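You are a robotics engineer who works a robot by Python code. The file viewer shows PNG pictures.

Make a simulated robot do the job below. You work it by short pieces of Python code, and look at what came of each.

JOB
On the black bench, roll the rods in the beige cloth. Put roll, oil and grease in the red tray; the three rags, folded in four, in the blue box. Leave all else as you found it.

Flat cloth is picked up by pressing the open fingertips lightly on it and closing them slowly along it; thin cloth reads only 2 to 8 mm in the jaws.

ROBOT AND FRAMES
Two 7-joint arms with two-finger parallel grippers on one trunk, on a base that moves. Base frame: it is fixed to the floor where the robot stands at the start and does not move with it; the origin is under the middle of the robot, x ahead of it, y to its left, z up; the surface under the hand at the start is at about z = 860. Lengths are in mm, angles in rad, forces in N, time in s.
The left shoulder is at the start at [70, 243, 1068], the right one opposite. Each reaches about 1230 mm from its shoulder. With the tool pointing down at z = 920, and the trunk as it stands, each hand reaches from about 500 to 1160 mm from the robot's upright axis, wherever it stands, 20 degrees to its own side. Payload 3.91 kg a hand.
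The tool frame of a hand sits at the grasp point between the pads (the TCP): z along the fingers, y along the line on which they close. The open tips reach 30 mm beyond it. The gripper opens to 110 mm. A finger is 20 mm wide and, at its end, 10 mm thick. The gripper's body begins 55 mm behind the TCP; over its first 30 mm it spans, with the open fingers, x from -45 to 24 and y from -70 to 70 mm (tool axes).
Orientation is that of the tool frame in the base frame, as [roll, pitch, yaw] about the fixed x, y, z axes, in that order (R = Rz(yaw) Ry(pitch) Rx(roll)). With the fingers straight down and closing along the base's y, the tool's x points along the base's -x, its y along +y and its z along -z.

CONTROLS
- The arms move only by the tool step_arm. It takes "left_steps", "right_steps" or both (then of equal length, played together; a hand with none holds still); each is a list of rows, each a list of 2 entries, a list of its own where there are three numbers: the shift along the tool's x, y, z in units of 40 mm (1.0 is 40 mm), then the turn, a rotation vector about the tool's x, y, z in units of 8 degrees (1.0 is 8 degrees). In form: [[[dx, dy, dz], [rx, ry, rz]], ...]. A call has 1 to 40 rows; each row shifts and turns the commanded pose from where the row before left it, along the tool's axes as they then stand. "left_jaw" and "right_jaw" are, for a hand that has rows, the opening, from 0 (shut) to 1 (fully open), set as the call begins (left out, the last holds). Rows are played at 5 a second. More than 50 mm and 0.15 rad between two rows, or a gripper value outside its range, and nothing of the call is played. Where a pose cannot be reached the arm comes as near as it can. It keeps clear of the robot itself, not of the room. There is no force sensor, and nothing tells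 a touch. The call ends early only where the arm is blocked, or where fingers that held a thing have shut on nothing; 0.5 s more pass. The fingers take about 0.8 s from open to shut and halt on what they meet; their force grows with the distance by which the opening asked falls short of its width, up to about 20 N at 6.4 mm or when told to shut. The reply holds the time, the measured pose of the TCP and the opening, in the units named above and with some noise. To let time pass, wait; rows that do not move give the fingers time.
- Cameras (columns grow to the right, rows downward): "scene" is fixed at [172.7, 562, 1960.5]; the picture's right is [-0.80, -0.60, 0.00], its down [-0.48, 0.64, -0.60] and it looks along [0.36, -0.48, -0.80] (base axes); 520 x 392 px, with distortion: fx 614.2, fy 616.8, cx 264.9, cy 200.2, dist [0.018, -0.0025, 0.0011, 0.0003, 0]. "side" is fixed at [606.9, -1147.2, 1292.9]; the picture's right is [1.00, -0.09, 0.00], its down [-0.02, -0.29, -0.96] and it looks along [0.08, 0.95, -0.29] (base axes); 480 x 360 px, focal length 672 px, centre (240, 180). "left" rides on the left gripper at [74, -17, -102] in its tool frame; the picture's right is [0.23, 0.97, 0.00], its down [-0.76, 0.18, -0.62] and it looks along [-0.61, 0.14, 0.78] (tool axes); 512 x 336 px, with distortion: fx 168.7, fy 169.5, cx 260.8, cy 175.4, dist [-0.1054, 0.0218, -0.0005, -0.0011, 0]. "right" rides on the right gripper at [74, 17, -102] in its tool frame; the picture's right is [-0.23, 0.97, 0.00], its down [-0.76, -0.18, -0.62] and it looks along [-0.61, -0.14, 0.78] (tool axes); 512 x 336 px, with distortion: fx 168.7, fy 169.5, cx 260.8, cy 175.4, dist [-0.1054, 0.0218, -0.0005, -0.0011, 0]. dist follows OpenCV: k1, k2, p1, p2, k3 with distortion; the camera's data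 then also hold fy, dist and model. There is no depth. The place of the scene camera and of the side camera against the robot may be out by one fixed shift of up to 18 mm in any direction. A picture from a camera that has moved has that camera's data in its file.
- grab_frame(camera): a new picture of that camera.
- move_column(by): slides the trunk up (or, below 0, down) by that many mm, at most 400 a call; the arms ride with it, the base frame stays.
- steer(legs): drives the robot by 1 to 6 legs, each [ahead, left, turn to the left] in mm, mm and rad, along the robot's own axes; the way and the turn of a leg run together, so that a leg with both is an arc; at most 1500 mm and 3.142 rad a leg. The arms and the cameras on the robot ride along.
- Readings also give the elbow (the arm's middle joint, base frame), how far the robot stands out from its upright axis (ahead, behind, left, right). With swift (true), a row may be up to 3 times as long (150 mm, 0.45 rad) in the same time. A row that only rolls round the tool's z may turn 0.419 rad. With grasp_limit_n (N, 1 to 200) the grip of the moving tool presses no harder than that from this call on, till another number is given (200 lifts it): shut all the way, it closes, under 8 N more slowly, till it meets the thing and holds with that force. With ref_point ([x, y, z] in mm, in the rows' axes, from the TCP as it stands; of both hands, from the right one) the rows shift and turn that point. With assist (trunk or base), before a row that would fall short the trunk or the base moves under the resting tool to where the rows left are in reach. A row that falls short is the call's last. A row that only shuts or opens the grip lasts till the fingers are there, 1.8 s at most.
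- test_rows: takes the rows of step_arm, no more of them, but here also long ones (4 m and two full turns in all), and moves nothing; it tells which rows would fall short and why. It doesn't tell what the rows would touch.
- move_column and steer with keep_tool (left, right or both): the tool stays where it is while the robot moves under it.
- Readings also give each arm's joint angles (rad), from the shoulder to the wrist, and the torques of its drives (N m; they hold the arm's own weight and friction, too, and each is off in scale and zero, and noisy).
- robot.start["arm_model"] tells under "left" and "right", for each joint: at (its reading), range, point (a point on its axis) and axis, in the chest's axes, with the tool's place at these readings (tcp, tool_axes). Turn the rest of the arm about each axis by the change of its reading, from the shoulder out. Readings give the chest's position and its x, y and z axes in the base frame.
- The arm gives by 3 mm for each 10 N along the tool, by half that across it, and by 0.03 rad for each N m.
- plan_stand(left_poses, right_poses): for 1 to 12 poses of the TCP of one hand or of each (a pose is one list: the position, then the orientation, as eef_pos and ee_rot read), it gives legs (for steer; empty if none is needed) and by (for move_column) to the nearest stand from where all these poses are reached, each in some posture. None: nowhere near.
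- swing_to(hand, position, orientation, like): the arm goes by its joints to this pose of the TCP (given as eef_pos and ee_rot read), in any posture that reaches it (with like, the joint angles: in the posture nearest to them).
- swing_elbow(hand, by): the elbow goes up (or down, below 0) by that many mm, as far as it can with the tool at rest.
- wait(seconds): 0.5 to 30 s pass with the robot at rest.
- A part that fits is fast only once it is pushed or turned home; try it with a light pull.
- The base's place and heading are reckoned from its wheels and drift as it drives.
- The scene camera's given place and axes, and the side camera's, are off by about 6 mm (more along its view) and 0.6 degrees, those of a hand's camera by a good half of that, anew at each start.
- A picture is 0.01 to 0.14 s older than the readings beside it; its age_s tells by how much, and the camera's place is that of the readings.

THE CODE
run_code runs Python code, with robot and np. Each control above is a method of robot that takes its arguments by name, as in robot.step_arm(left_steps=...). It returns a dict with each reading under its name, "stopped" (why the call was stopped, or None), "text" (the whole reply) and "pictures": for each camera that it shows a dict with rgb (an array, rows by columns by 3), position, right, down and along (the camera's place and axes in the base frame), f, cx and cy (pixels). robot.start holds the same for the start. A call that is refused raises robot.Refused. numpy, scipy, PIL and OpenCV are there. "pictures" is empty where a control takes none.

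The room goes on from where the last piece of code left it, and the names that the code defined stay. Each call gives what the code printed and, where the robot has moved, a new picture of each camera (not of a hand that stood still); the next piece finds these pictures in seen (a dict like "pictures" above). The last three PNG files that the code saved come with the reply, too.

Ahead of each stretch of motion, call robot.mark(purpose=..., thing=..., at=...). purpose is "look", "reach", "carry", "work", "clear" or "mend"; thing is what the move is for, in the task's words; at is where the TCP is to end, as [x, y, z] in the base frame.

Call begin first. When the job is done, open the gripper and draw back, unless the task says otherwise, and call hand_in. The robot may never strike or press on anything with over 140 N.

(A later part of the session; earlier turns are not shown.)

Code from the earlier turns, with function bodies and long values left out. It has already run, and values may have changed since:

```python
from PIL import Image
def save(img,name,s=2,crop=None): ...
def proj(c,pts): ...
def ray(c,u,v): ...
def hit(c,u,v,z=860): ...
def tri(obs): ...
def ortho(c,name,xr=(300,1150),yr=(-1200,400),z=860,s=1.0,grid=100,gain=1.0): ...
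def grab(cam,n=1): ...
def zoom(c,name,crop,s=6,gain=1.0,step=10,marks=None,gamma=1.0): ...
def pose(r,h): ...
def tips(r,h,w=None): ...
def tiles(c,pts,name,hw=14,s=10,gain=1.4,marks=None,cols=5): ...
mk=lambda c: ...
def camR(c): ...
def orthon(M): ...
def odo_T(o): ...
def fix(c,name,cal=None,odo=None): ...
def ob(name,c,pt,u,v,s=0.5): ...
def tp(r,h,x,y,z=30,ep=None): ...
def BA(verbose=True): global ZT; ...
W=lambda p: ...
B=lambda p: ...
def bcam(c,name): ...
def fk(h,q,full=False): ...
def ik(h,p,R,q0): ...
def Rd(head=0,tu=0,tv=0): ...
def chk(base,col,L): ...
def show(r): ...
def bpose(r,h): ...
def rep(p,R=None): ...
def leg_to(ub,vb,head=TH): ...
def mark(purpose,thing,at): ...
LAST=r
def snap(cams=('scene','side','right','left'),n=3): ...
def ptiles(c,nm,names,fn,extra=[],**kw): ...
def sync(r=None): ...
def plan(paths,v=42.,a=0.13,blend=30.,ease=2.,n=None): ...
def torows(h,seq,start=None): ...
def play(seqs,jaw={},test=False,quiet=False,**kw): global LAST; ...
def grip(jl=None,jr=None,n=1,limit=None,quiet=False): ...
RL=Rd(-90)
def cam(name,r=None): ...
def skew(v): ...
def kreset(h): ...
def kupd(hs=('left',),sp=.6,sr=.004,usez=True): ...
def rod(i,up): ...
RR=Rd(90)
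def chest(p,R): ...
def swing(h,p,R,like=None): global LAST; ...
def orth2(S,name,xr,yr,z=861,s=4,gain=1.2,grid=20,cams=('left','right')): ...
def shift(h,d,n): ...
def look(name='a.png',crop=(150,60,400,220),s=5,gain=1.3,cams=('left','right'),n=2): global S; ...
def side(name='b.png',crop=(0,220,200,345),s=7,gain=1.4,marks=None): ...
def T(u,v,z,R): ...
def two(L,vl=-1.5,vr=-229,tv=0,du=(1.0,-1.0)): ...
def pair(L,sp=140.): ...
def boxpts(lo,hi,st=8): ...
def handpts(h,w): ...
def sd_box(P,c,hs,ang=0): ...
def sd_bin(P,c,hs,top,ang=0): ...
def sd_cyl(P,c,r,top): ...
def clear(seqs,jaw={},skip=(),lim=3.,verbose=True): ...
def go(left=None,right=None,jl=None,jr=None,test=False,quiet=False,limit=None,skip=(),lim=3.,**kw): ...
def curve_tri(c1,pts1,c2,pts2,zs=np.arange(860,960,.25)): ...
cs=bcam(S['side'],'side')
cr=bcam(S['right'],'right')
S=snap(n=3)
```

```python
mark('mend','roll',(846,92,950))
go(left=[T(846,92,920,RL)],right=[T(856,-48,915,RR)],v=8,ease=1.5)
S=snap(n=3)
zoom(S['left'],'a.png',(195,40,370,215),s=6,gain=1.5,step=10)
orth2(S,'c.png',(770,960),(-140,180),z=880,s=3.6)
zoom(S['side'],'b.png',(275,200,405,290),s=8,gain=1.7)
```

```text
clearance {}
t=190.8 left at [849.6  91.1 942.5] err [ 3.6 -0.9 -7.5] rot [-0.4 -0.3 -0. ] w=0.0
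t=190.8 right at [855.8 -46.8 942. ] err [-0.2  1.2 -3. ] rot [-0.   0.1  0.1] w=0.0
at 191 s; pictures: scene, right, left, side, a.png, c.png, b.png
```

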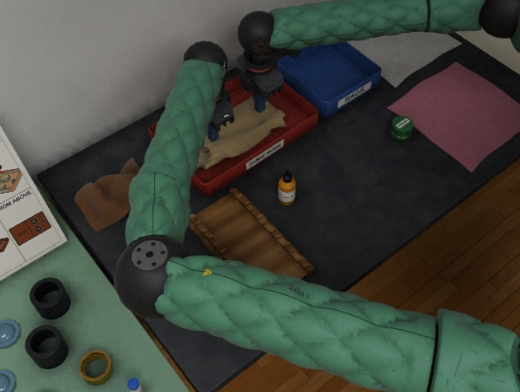

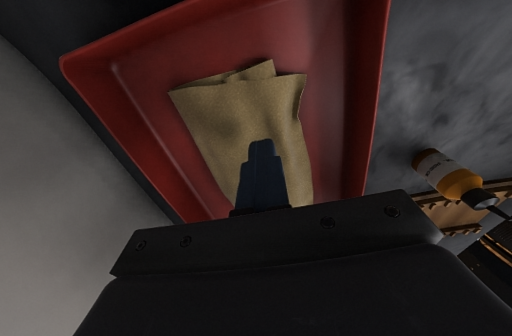

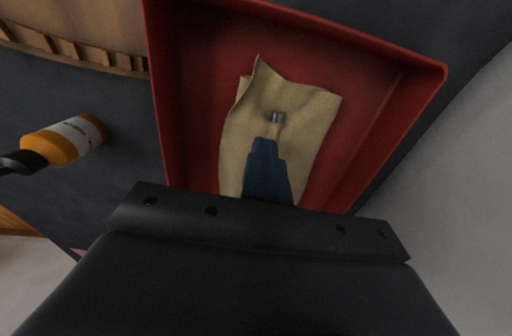

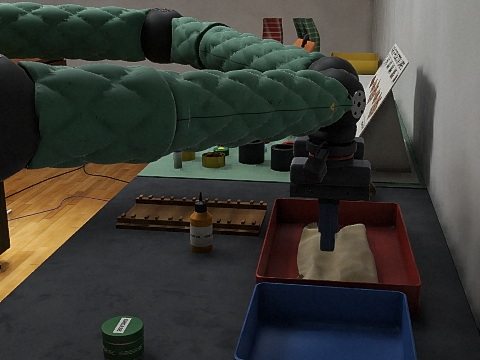

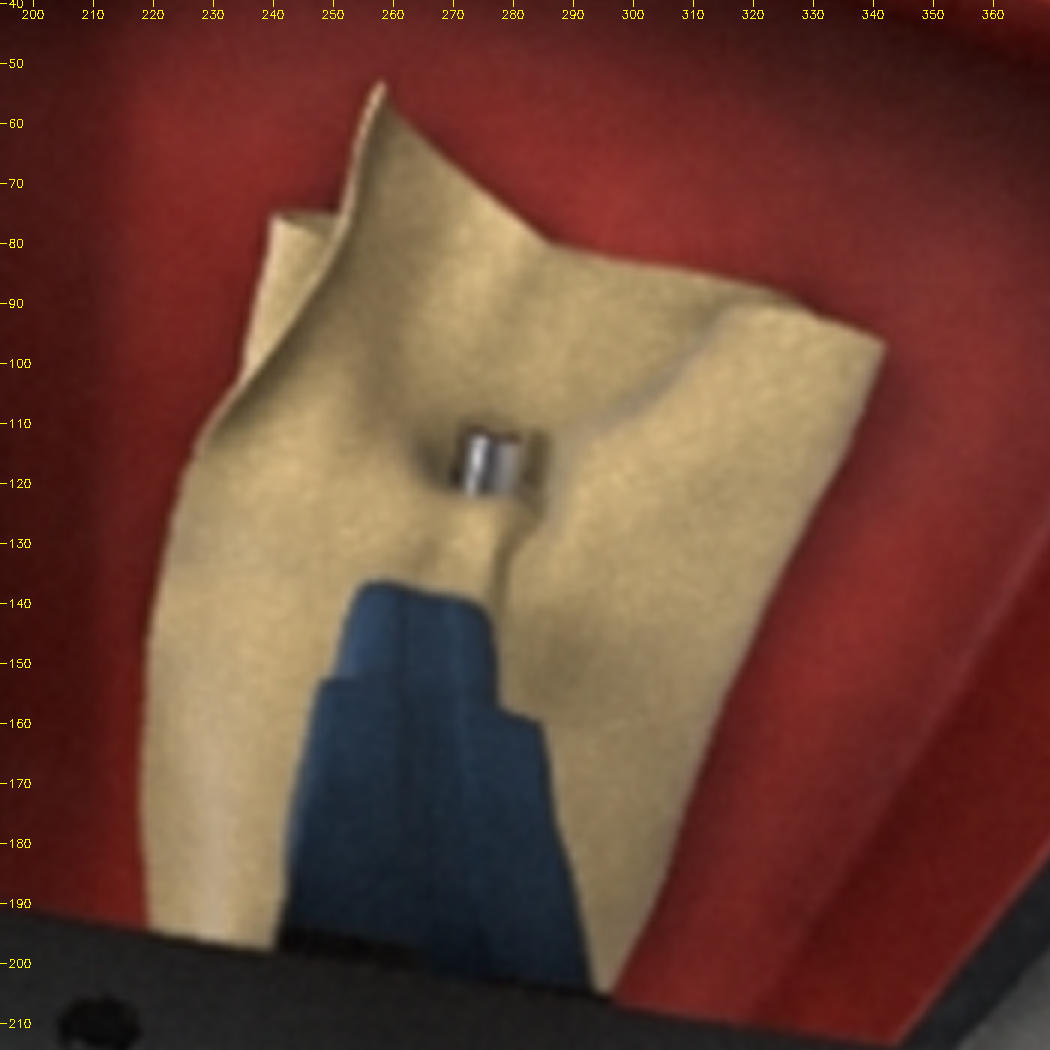

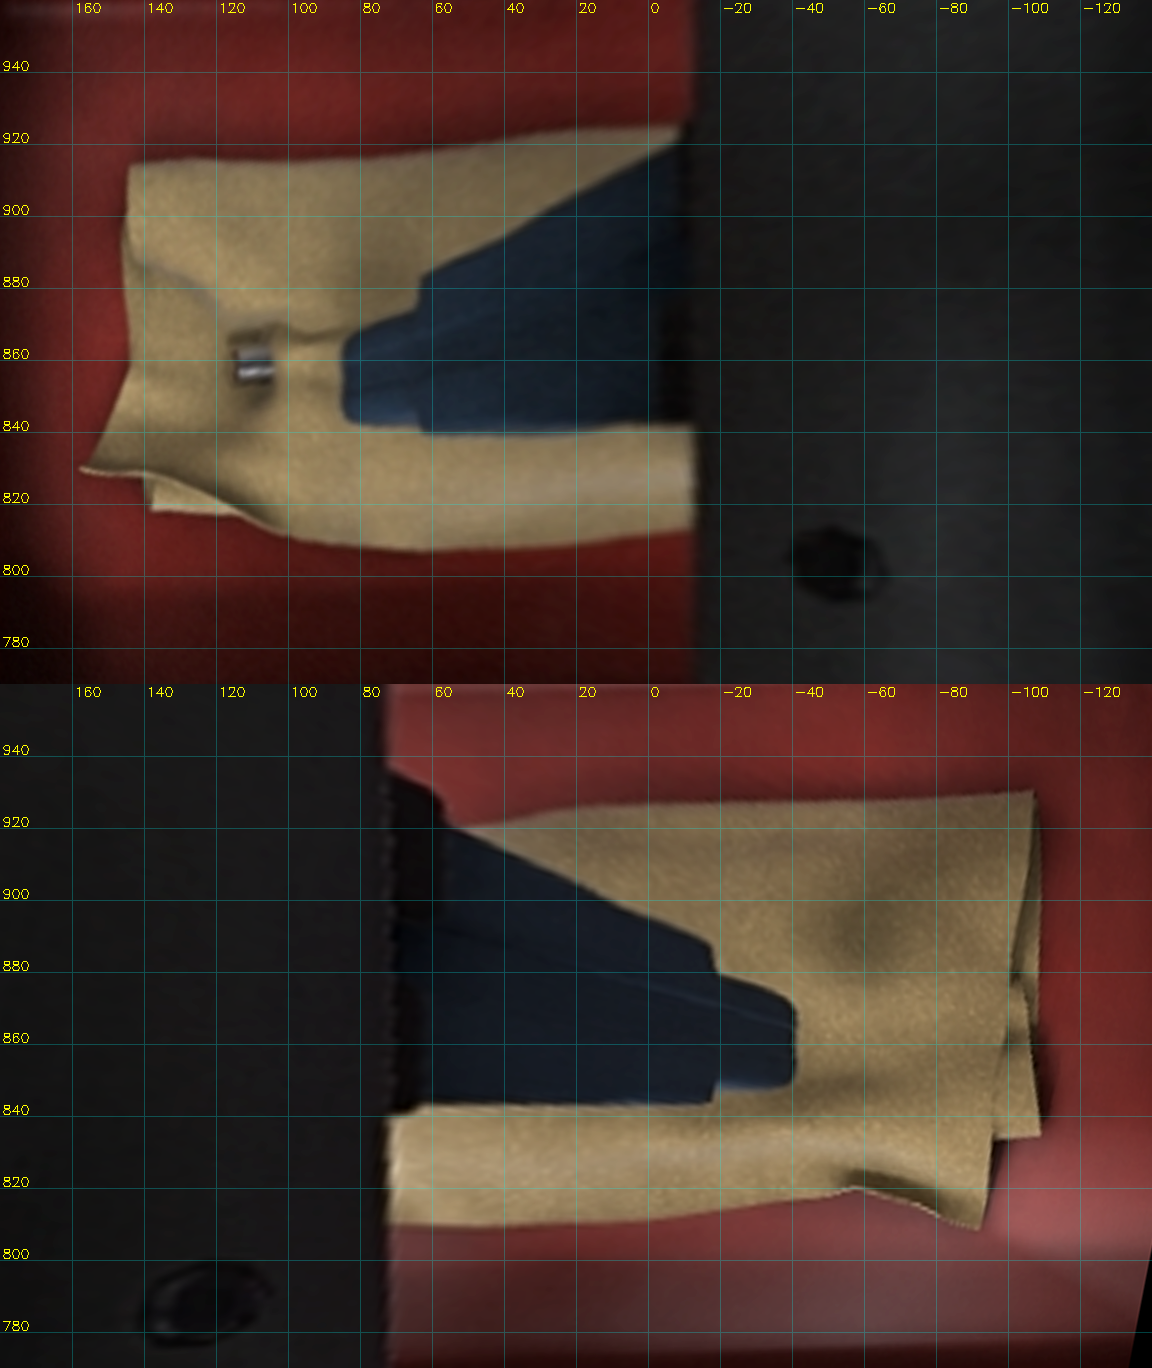

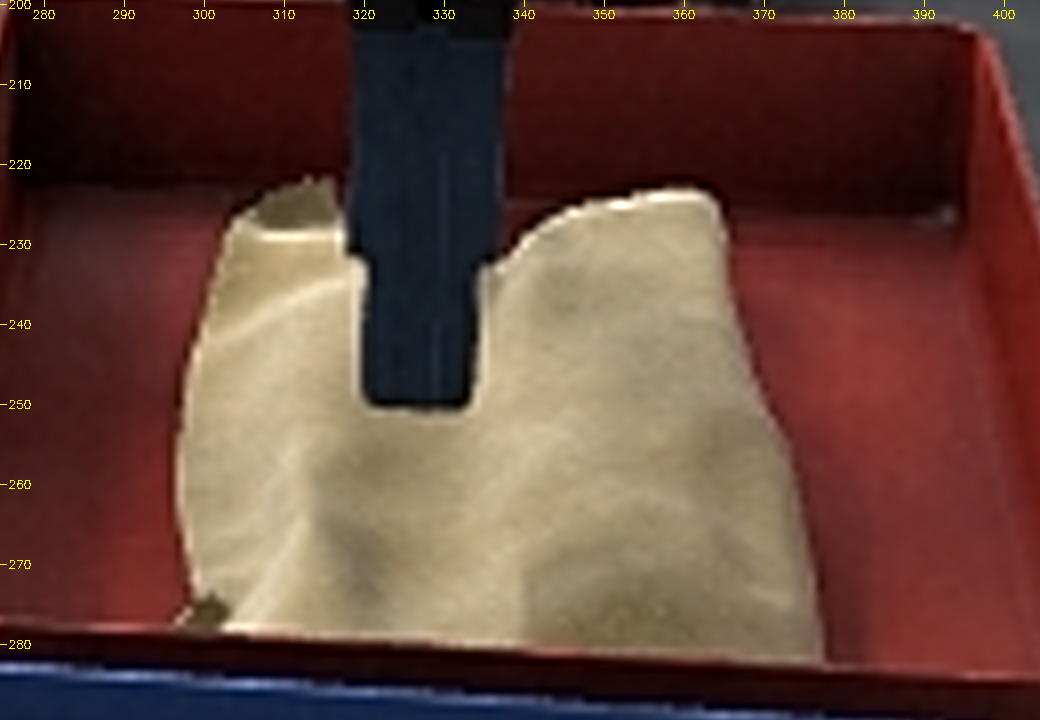

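```python
sync();kreset('left');kreset('right')
mark('mend','beige cloth',(808,125,965))
go(left=[T(808,125,935,RL)],right=[T(806,-80,935,RR)],jl=30,jr=30,v=20,ease=1.5)
kupd(('left','right'))
S=snap(n=3);S1=S
ims=[zoom(S['left'],None,(215,50,385,200),s=5.5,gain=1.5,step=10),zoom(S['right'],None,(140,50,310,200),s=5.5,gain=1.7,step=10)]
Image.fromarray(np.vstack(ims)).save('a.png')
zoom(S['scene'],'c.png',(185,80,305,185),s=9,gain=1.7,step=10)
zoom(S['side'],'b.png',(275,200,405,290),s=8,gain=1.7)
```

```text
clearance {}
t=192.2 left at [807.9 124.3 965.3] err [-0.1 -0.7  0.3] rot [ 0.4  0.1 -0.1] w=30.0
t=192.2 right at [806.1 -80.  965.5] err [ 0.1 -0.   0.5] rot [-0.   0.1  0.2] w=30.0
at 192 s; pictures: scene, right, left, side, a.png, c.png, b.png
```

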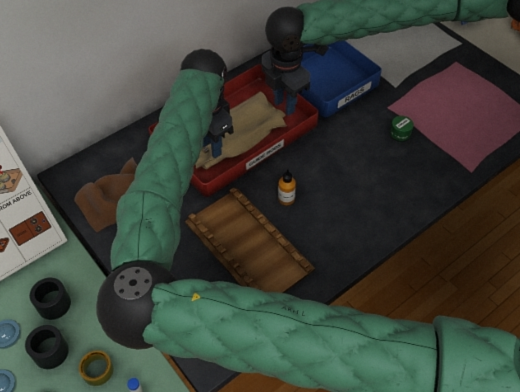

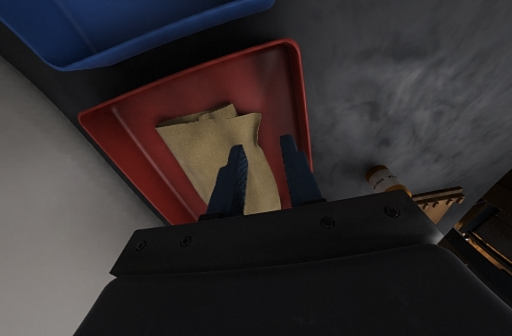

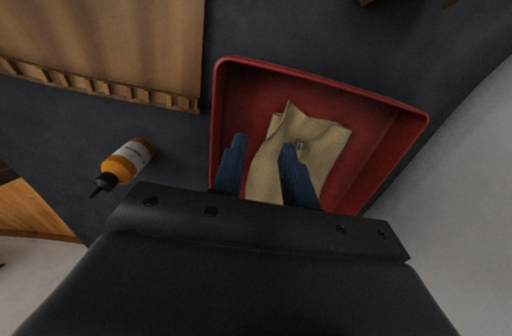

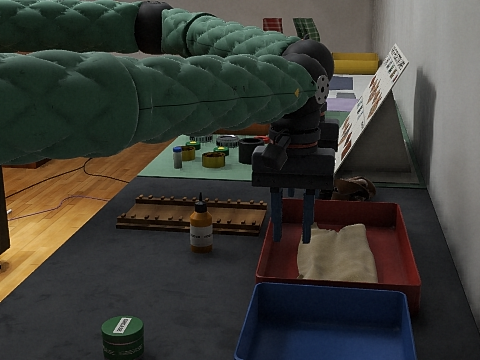

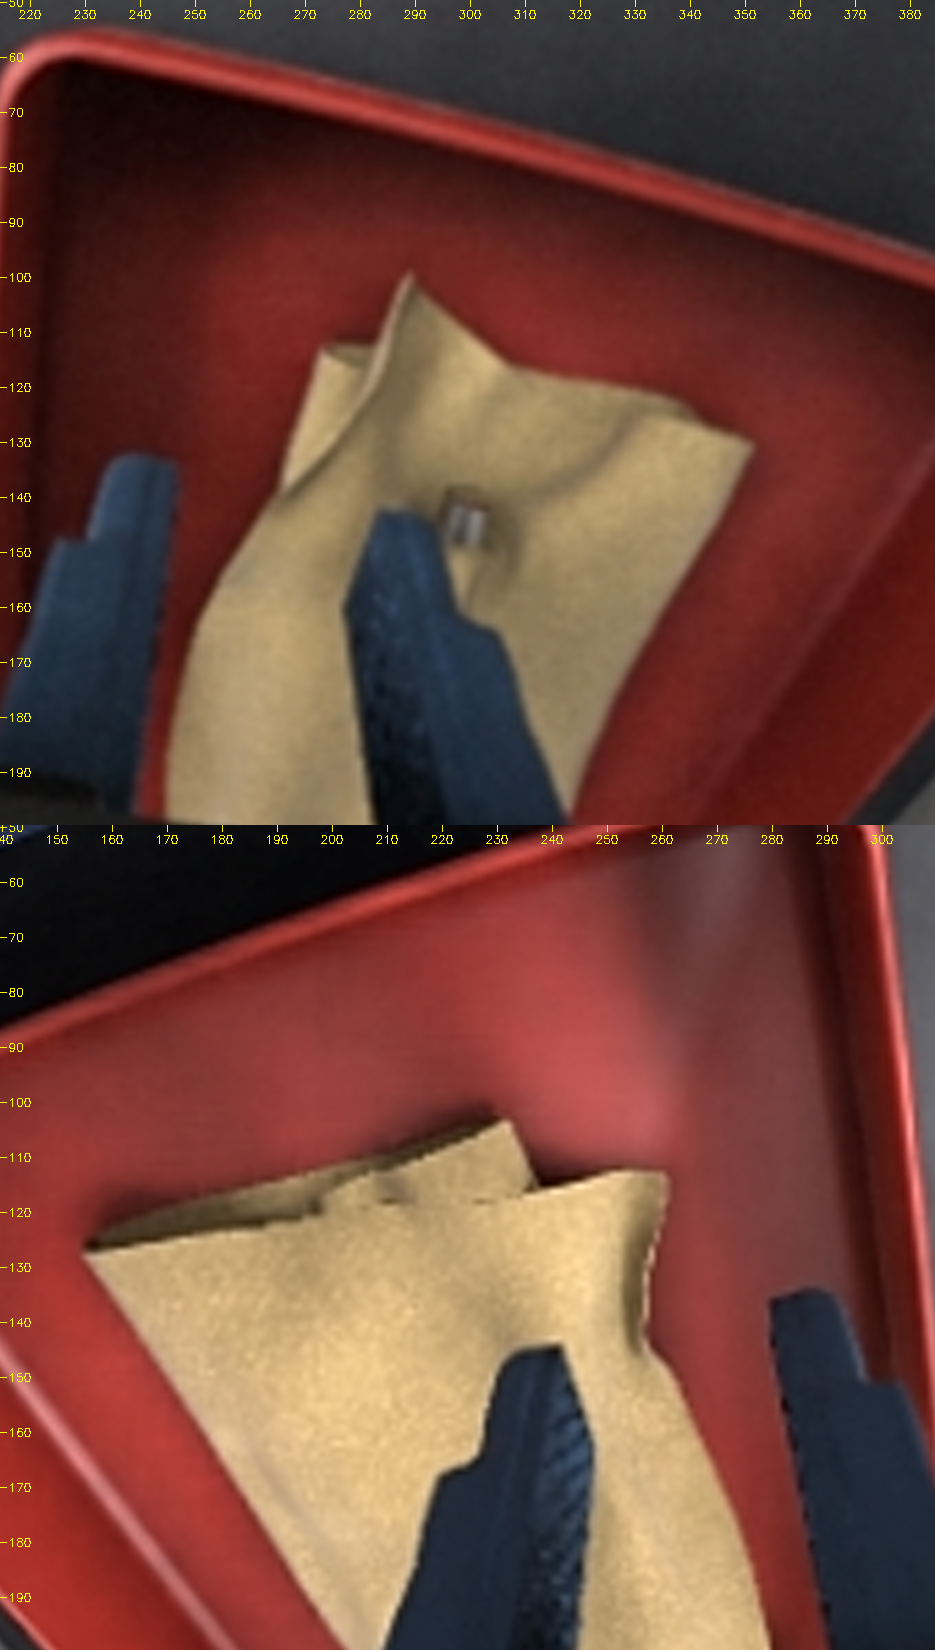

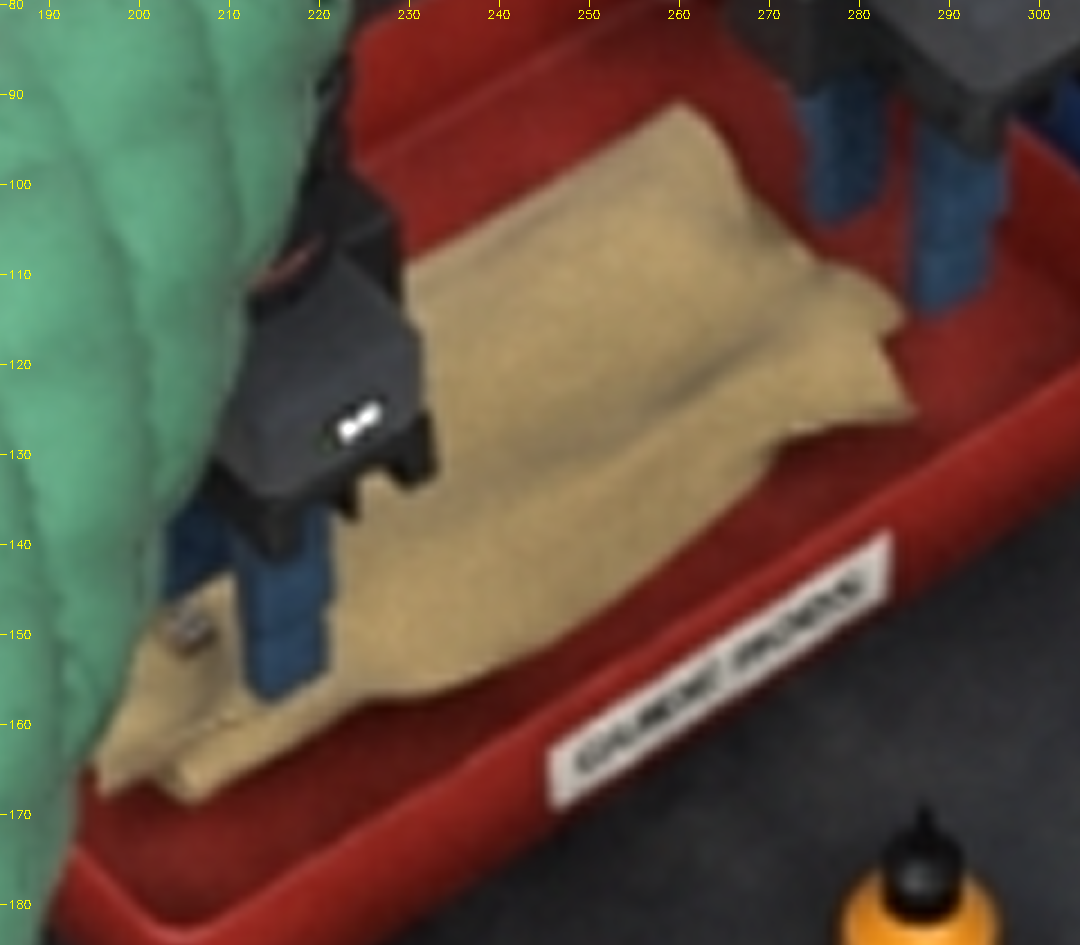

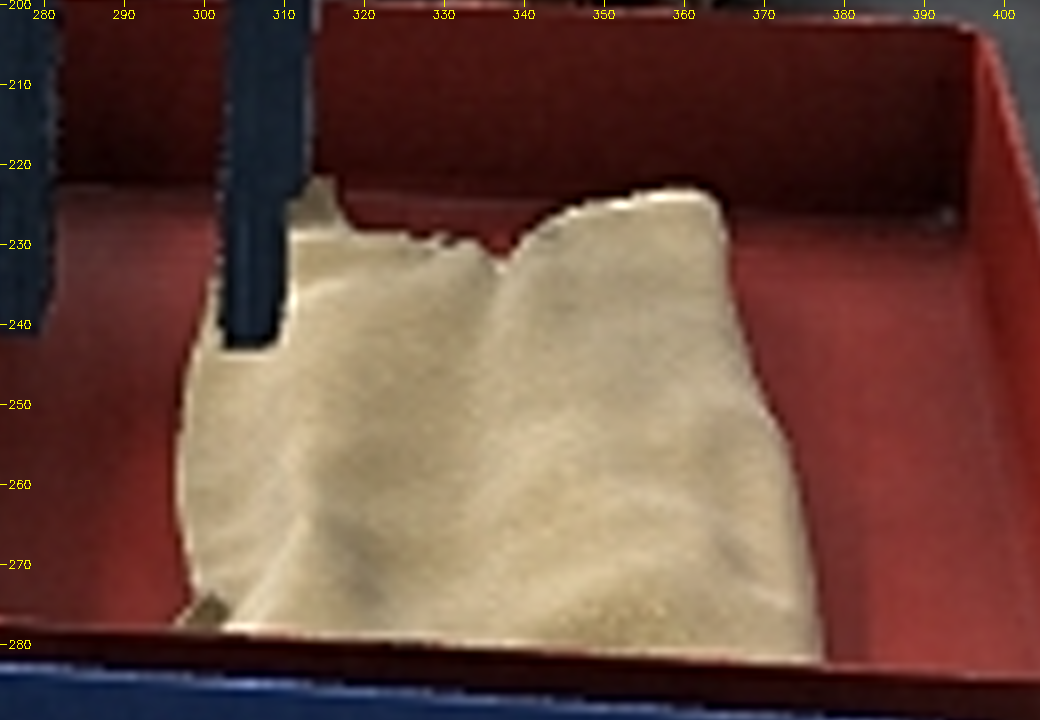

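```python
cs=bcam(S['side'],'side');cr=bcam(S['right'],'right');cl=bcam(S['left'],'left');cc=bcam(S['scene'],'scene')
np.set_printoptions(precision=1,suppress=True)
print('rod end',tri([(cl,299.7,144.5),(cc,205.6,149.7),(cs,330.5,229.3)]))
print('B left corner',tri([(cl,289,99),(cc,195.8,168),(cs,315,221.5)]))
print('B right corner',tri([(cr,261,113),(cc,286.3,125.3)]))
print('B right notch',tri([(cr,256.5,144),(cc,271.3,128.5),(cs,301.5,273.5)]))
print('rear bend L',tri([(cl,273.3,113),(cc,206,168.5)]))
print('rear bend R',tri([(cr,232.3,103.5),(cc,285,114.7)]))
print('front R',tri([(cr,155,127),(cc,260,91)]))
print('left edge');curve_tri(cl,[(287,103),(284,113),(281,123),(275,132),(266,139),(258,151),(251,163),(246,180),(244.7,195)],cc,[(195.8,168),(203,163.5),(212,159),(222,157.5),(233,157),(245,151.5),(258,142),(268,133),(271,128.5)])
print('right edge');curve_tri(cr,[(260,120),(257,133),(257,145),(262,151),(270,168),(276,183),(279,198)],cc,[(222,157.5),(233,157),(245,151.5),(258,142),(268,133),(271,128.5),(278,126.5),(286.3,125.3)])
```

```text
rod end (array([856.7, 111.2, 880.7]), [2.138458289257076, 2.2135367313804246, 0.589369071233745])
B left corner (array([828.3, 158.1, 876.2]), [1.2648971037921752, 0.9651885995435324, 0.5466570520506752])
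B right corner (array([805.8, -89.3, 867.4]), [0.19296558752183554, 0.19296558752183846])
B right notch (array([819.1, -53.1, 870.7]), [1.0005030329872637, 1.207622533390316, 0.6092519114235327])
rear bend L (array([818.6, 136.7, 866.3]), [0.521276675252267, 0.5212766752522402])
rear bend R (array([ 833.8, -107.9,  869.1]), [0.7426245451746626, 0.7426245451745143])
front R (array([ 930. , -107.2,  876.2]), [1.1019928025462147, 1.1019928025460672])
left edge
(287, 103) [829.4 152.7 873.2] 0.08
(284, 113) [829.5 141.2 873.5] 0.01
(281, 123) [829.9 128.5 872.2] 0.06
(275, 132) [825.1 117.7 877.2] 0.13
(266, 139) [816.1 108.9 883. ] 0.1
(258, 151) [811.4  85.2 873.2] 0.09
(251, 163) [806.8  59.  865.2] 0.06
(246, 180) [805.4  25.7 865. ] 0.16
(244.7, 195) [809.1  -7.9 864.2] 0.1
right edge
(260, 120) [808.9 -81.6 868. ] 0.04
(257, 133) [816.3 -66.2 867.8] 0.04
(257, 145) [821.4 -46.  860. ] 0.51
(262, 151) [816.8 -35.9 860.8] 0.05
(270, 168) [811.7  -4.6 860. ] 0.15
(276, 183) [808.   26.  860.5] 0.04
(279, 198) [808.5  58.5 862.8] 0.07
at 192 s; pictures: none, as the robot has not moved
```

```python
Rr=Rd(90,-3);Rl=Rd(-90,-3)
mark('mend','beige cloth',(833,150,896))
go(left=[T(832,150.5,895,Rl),T(833,150.5,865.6,Rl)],right=[T(810,-80,895,Rr),T(810.5,-80.5,863.2,Rr)],jl=26,jr=25,v=[22,9],blend=12,ease=1.5)
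look('a.png',crop=(190,70,370,190),s=5.5,gain=1.5)
```

```text
clearance {('right', 'tray'): (14.4, 7)}
t=194.3 left at [831.  150.6 896.6] err [-0.4  0.1  1. ] rot [ 0.1  0.1 -0.1] w=26.0
t=194.3 right at [809.1 -80.9 895.5] err [ 0.2 -0.4  2.3] rot [-0.  -0.1 -0.3] w=25.2
at 195 s; pictures: scene, right, left, side, a.png
```

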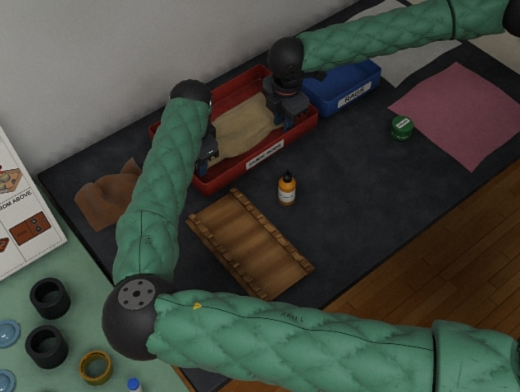

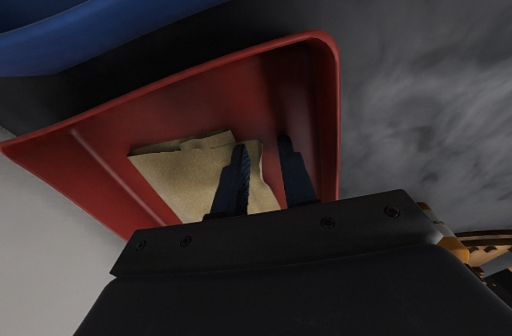

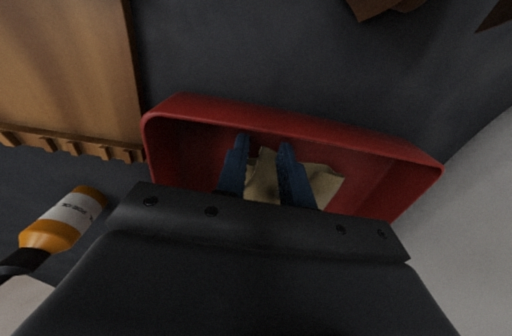

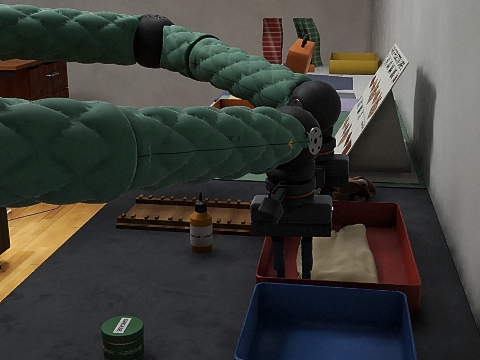

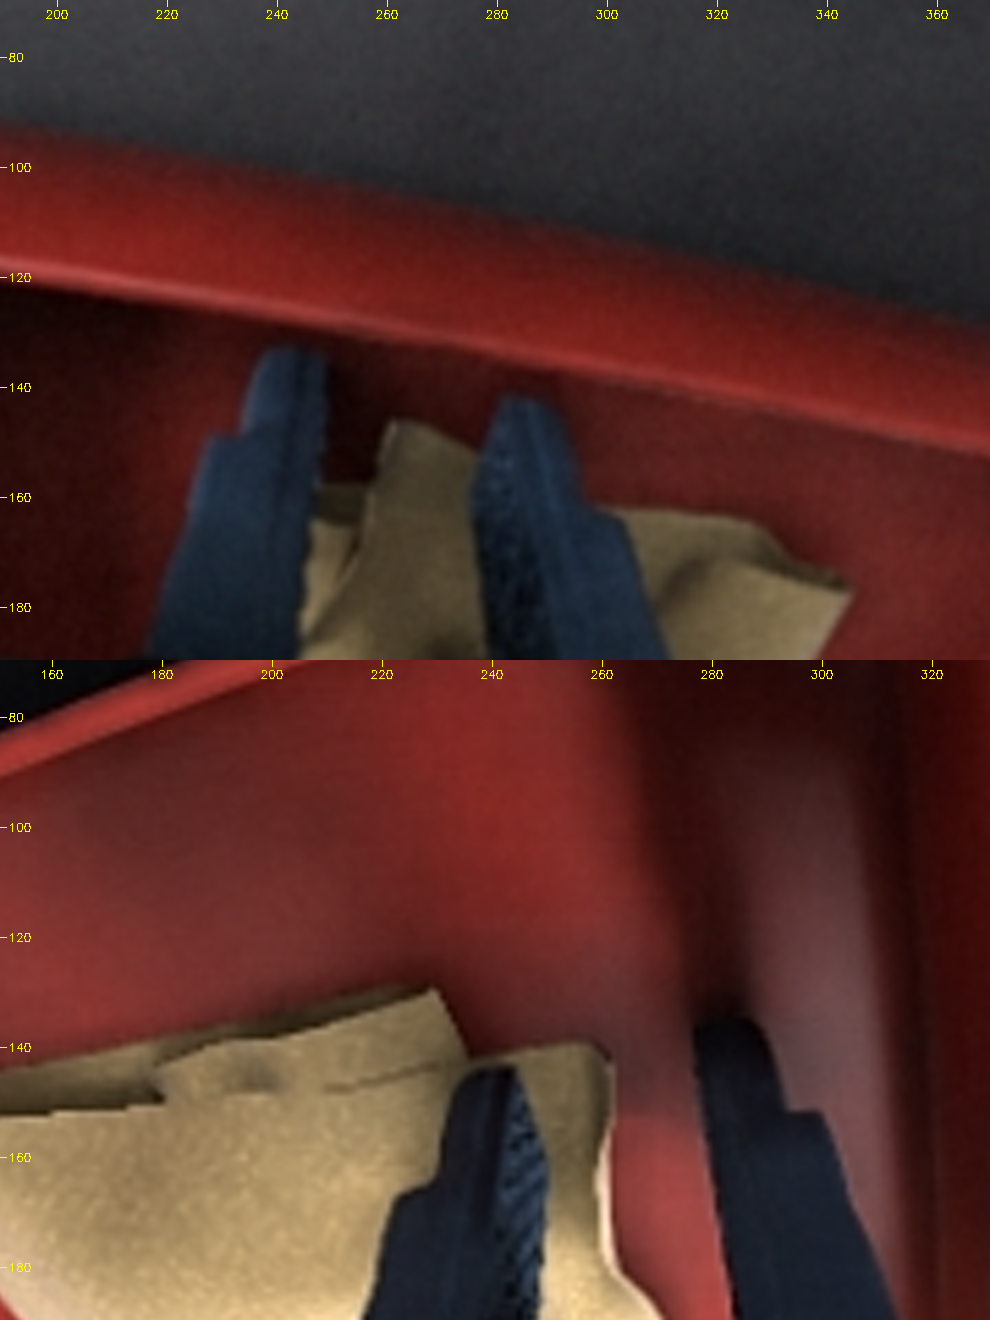

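```python
def hold(seq,n): return seq+[seq[-1]]*n
play({'left':hold(shift('left',(4,0,0.3),7),1),'right':hold(shift('right',(3,0,0.6),7),1)},{'left':0,'right':0},grasp_limit_n=7)
r=grip(0,0,limit=200)
look('a.png',crop=(190,70,370,190),s=5.5,gain=1.5)
```

```text
t=199.4 left at [834.9 151.2 896.5] err [-0.5  0.7  0.6] rot [ 0.1  0.2 -0.1] w=1.8
t=199.4 right at [811.4 -80.3 895.5] err [-0.5  0.2  1.7] rot [-0.  -0.1 -0.3] w=2.0
t=199.8 left at [834.9 151.2 896.5] err [-0.5  0.7  0.6] rot [ 0.1  0.2 -0.1] w=1.8
t=199.8 right at [811.5 -80.5 895.5] err [-0.4 -0.   1.7] rot [-0.  -0.1 -0.3] w=1.8
at 200 s; pictures: scene, right, left, side, a.png
```

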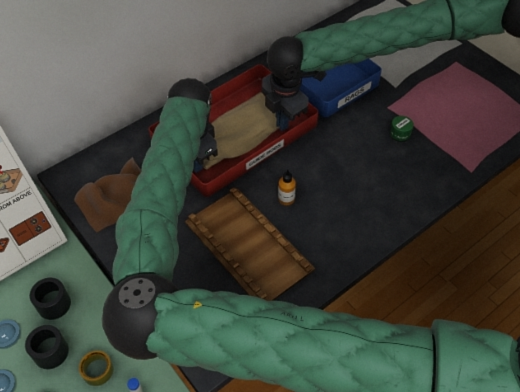

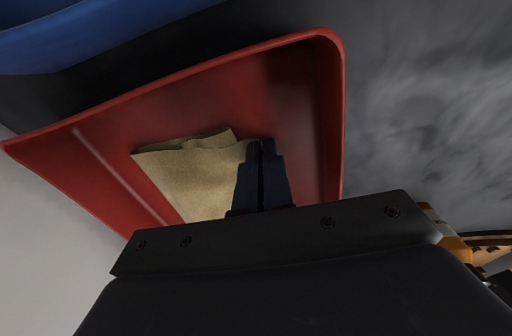

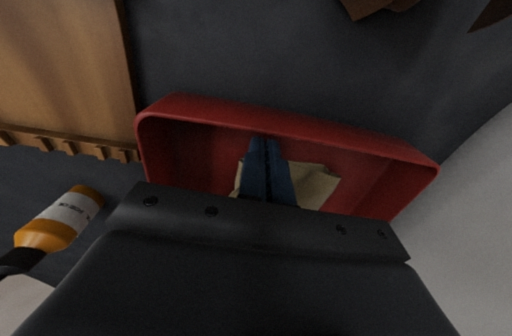

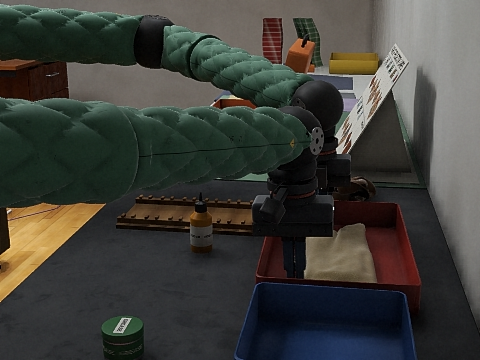

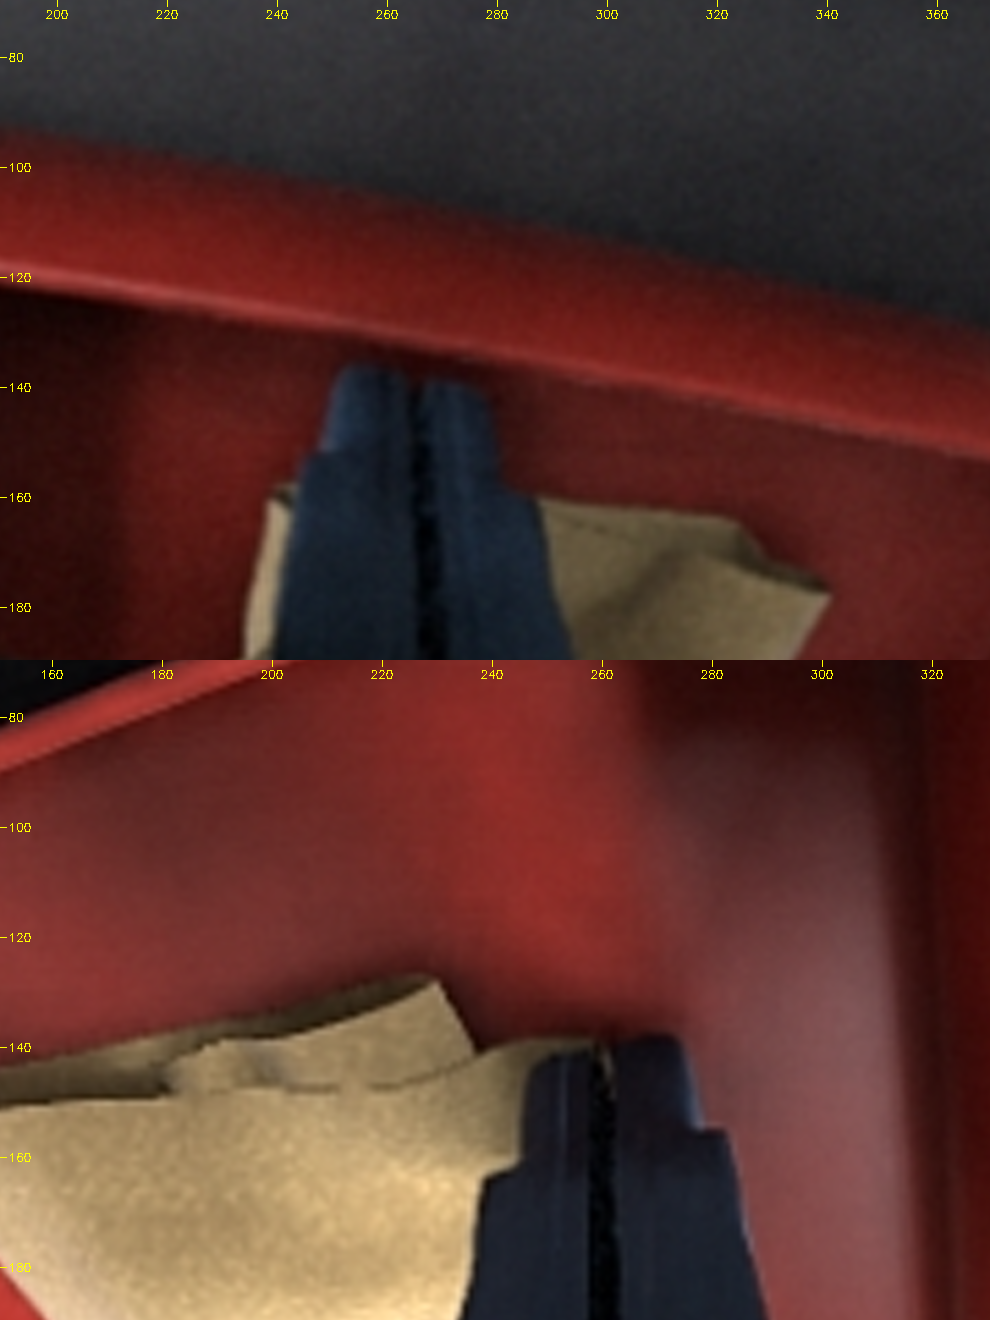

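```python
mark('mend','beige cloth',(862,152,958))
go(left=[T(842,151,892,Rl),T(862,152,928,RL)],right=[T(822,-80,892,Rr),T(855,-80,928,RR)],v=8,ease=1.5)
S=snap(n=3)
ims=[zoom(S['left'],None,(190,90,360,210),s=6,gain=1.5,step=10),zoom(S['right'],None,(160,80,330,200),s=6,gain=1.7,step=10)]
Image.fromarray(np.vstack(ims)).save('a.png')
zoom(S['scene'],'c.png',(165,70,305,185),s=8,gain=1.7,step=10)
zoom(S['side'],'b.png',(275,180,405,290),s=8,gain=1.7)
```

```text
clearance {}
t=202.5 left at [862.2 152.1 958.1] err [0.2 0.1 0.1] rot [-0.1  0.3 -0.2] w=1.8
t=202.5 right at [854.3 -80.6 958.7] err [-0.7 -0.6  0.7] rot [ 0.2 -0.3 -0.2] w=1.8
at 205 s; pictures: scene, right, left, side, a.png, c.png, b.png
```

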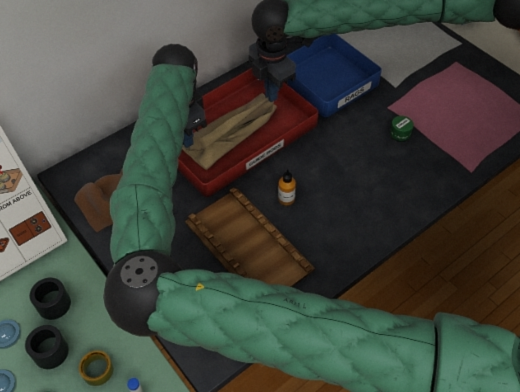

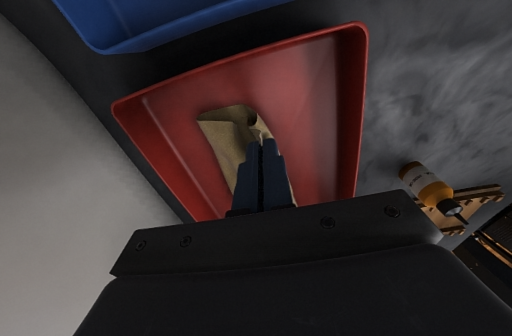

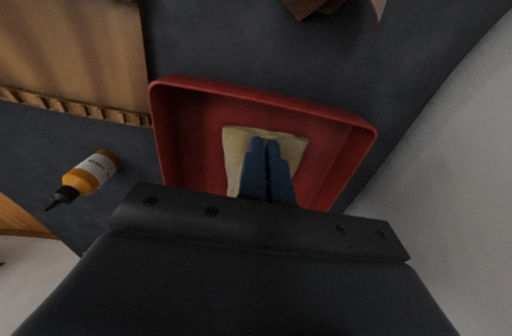

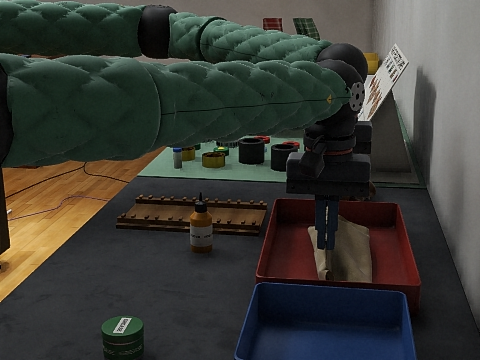

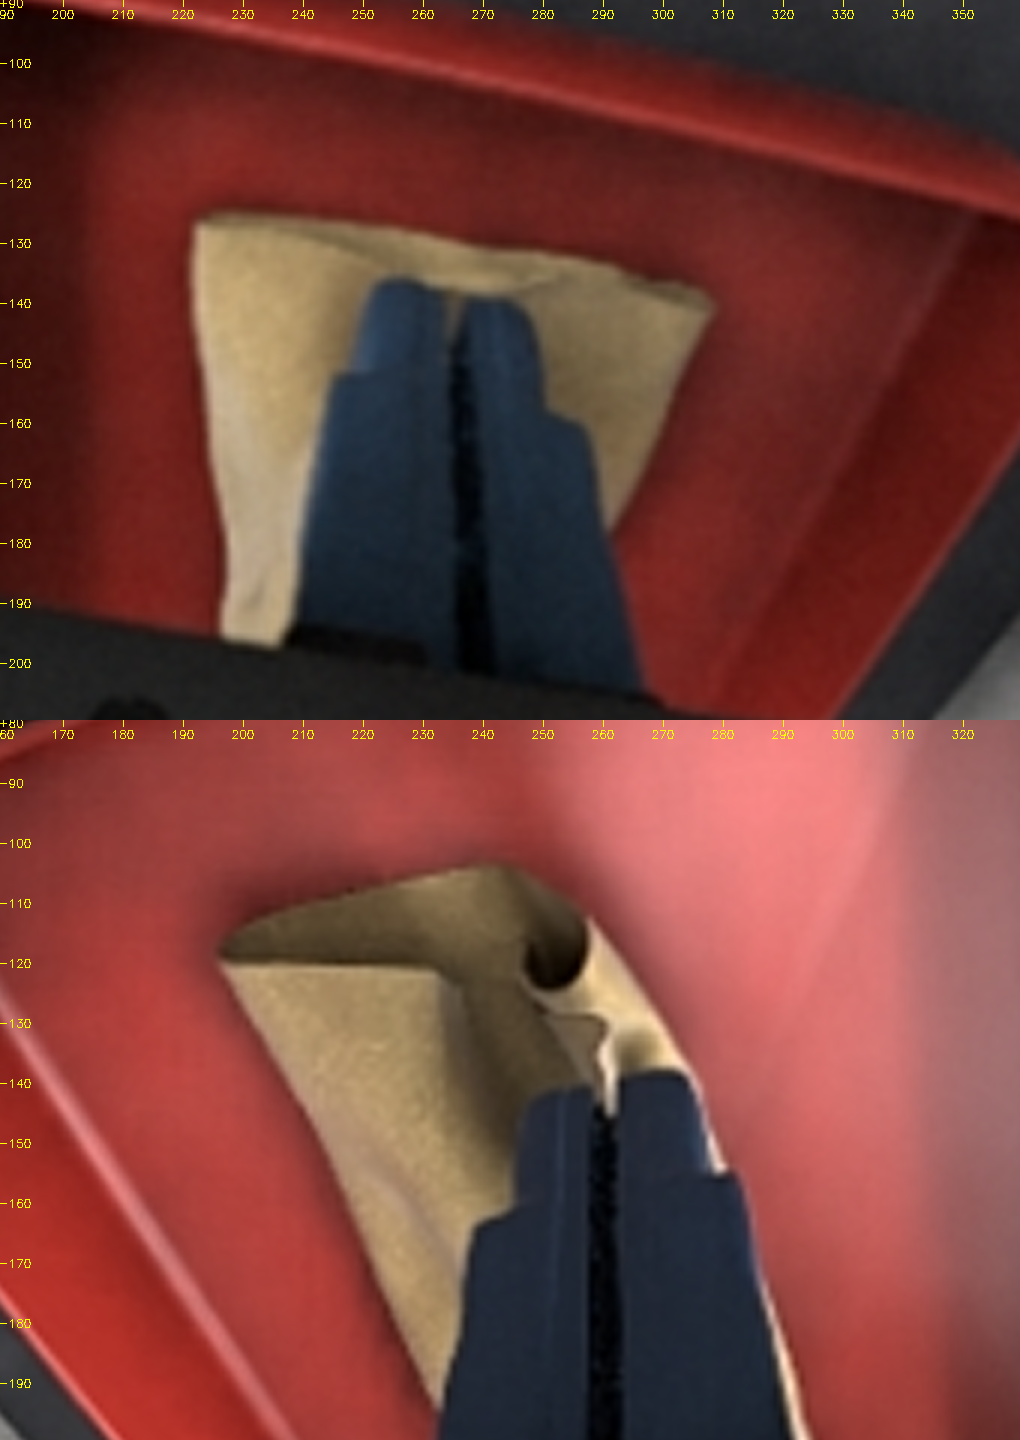

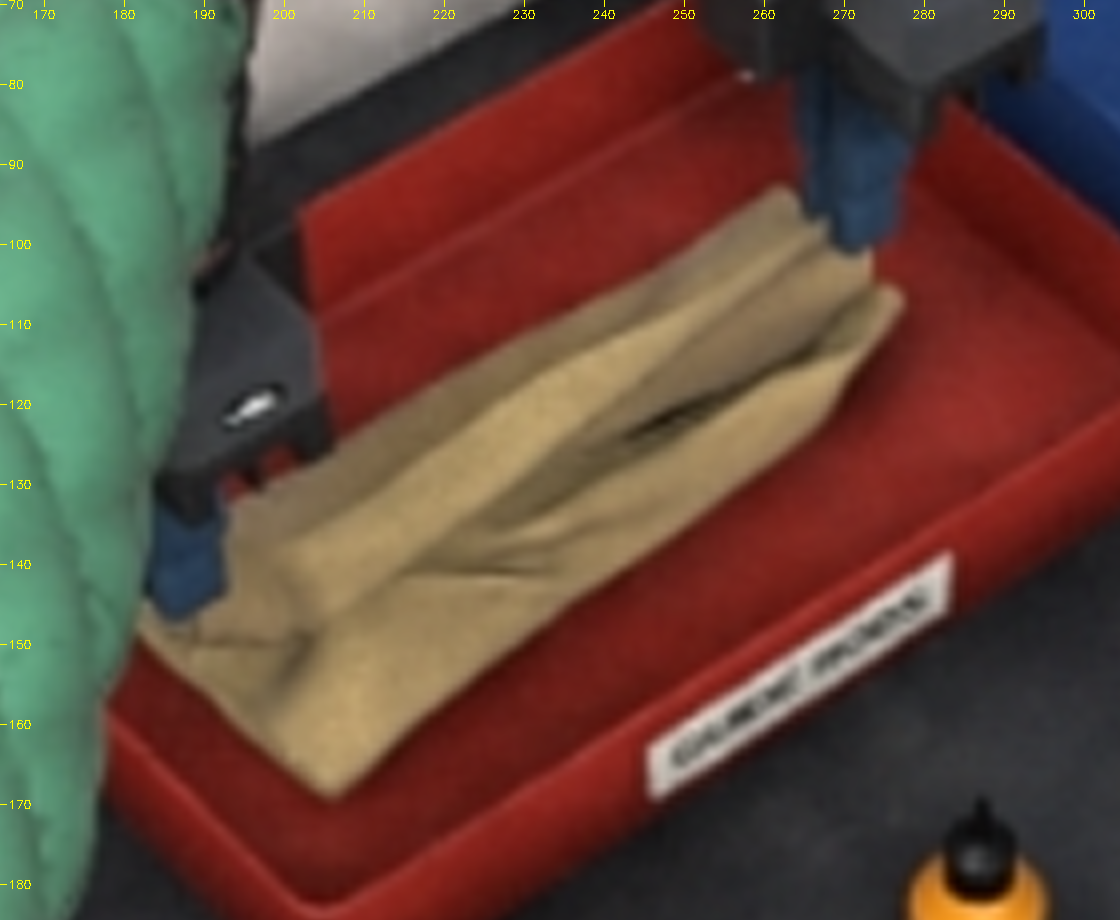

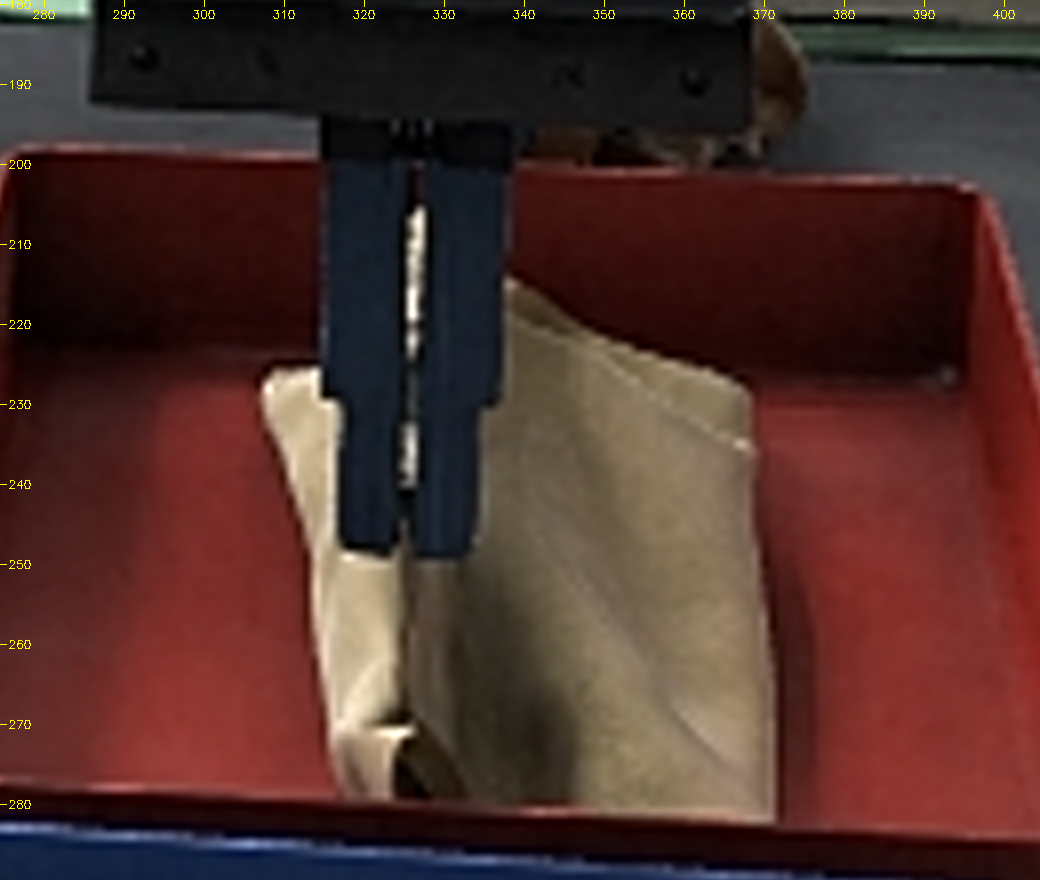

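```python
S=snap(n=6)
zoom(S['right'],'a.png',(190,95,290,165),s=12,gain=1.9,step=5)
zoom(S['scene'],'c.png',(175,85,285,175),s=11,gain=2.0,step=10)
zoom(S['left'],'b.png',(212,115,320,205),s=10,gain=1.7,step=10)
print(LAST['left_joint torques'],LAST['right_joint torques'])
```

```text
[50.11, 2.76, 18.63, -2.08, 0.23, -0.14, 0.04] [61.74, -1.7, 21.14, -0.46, -0.29, 0.1, 0.23]
at 211 s; pictures: a.png, c.png, b.png
```

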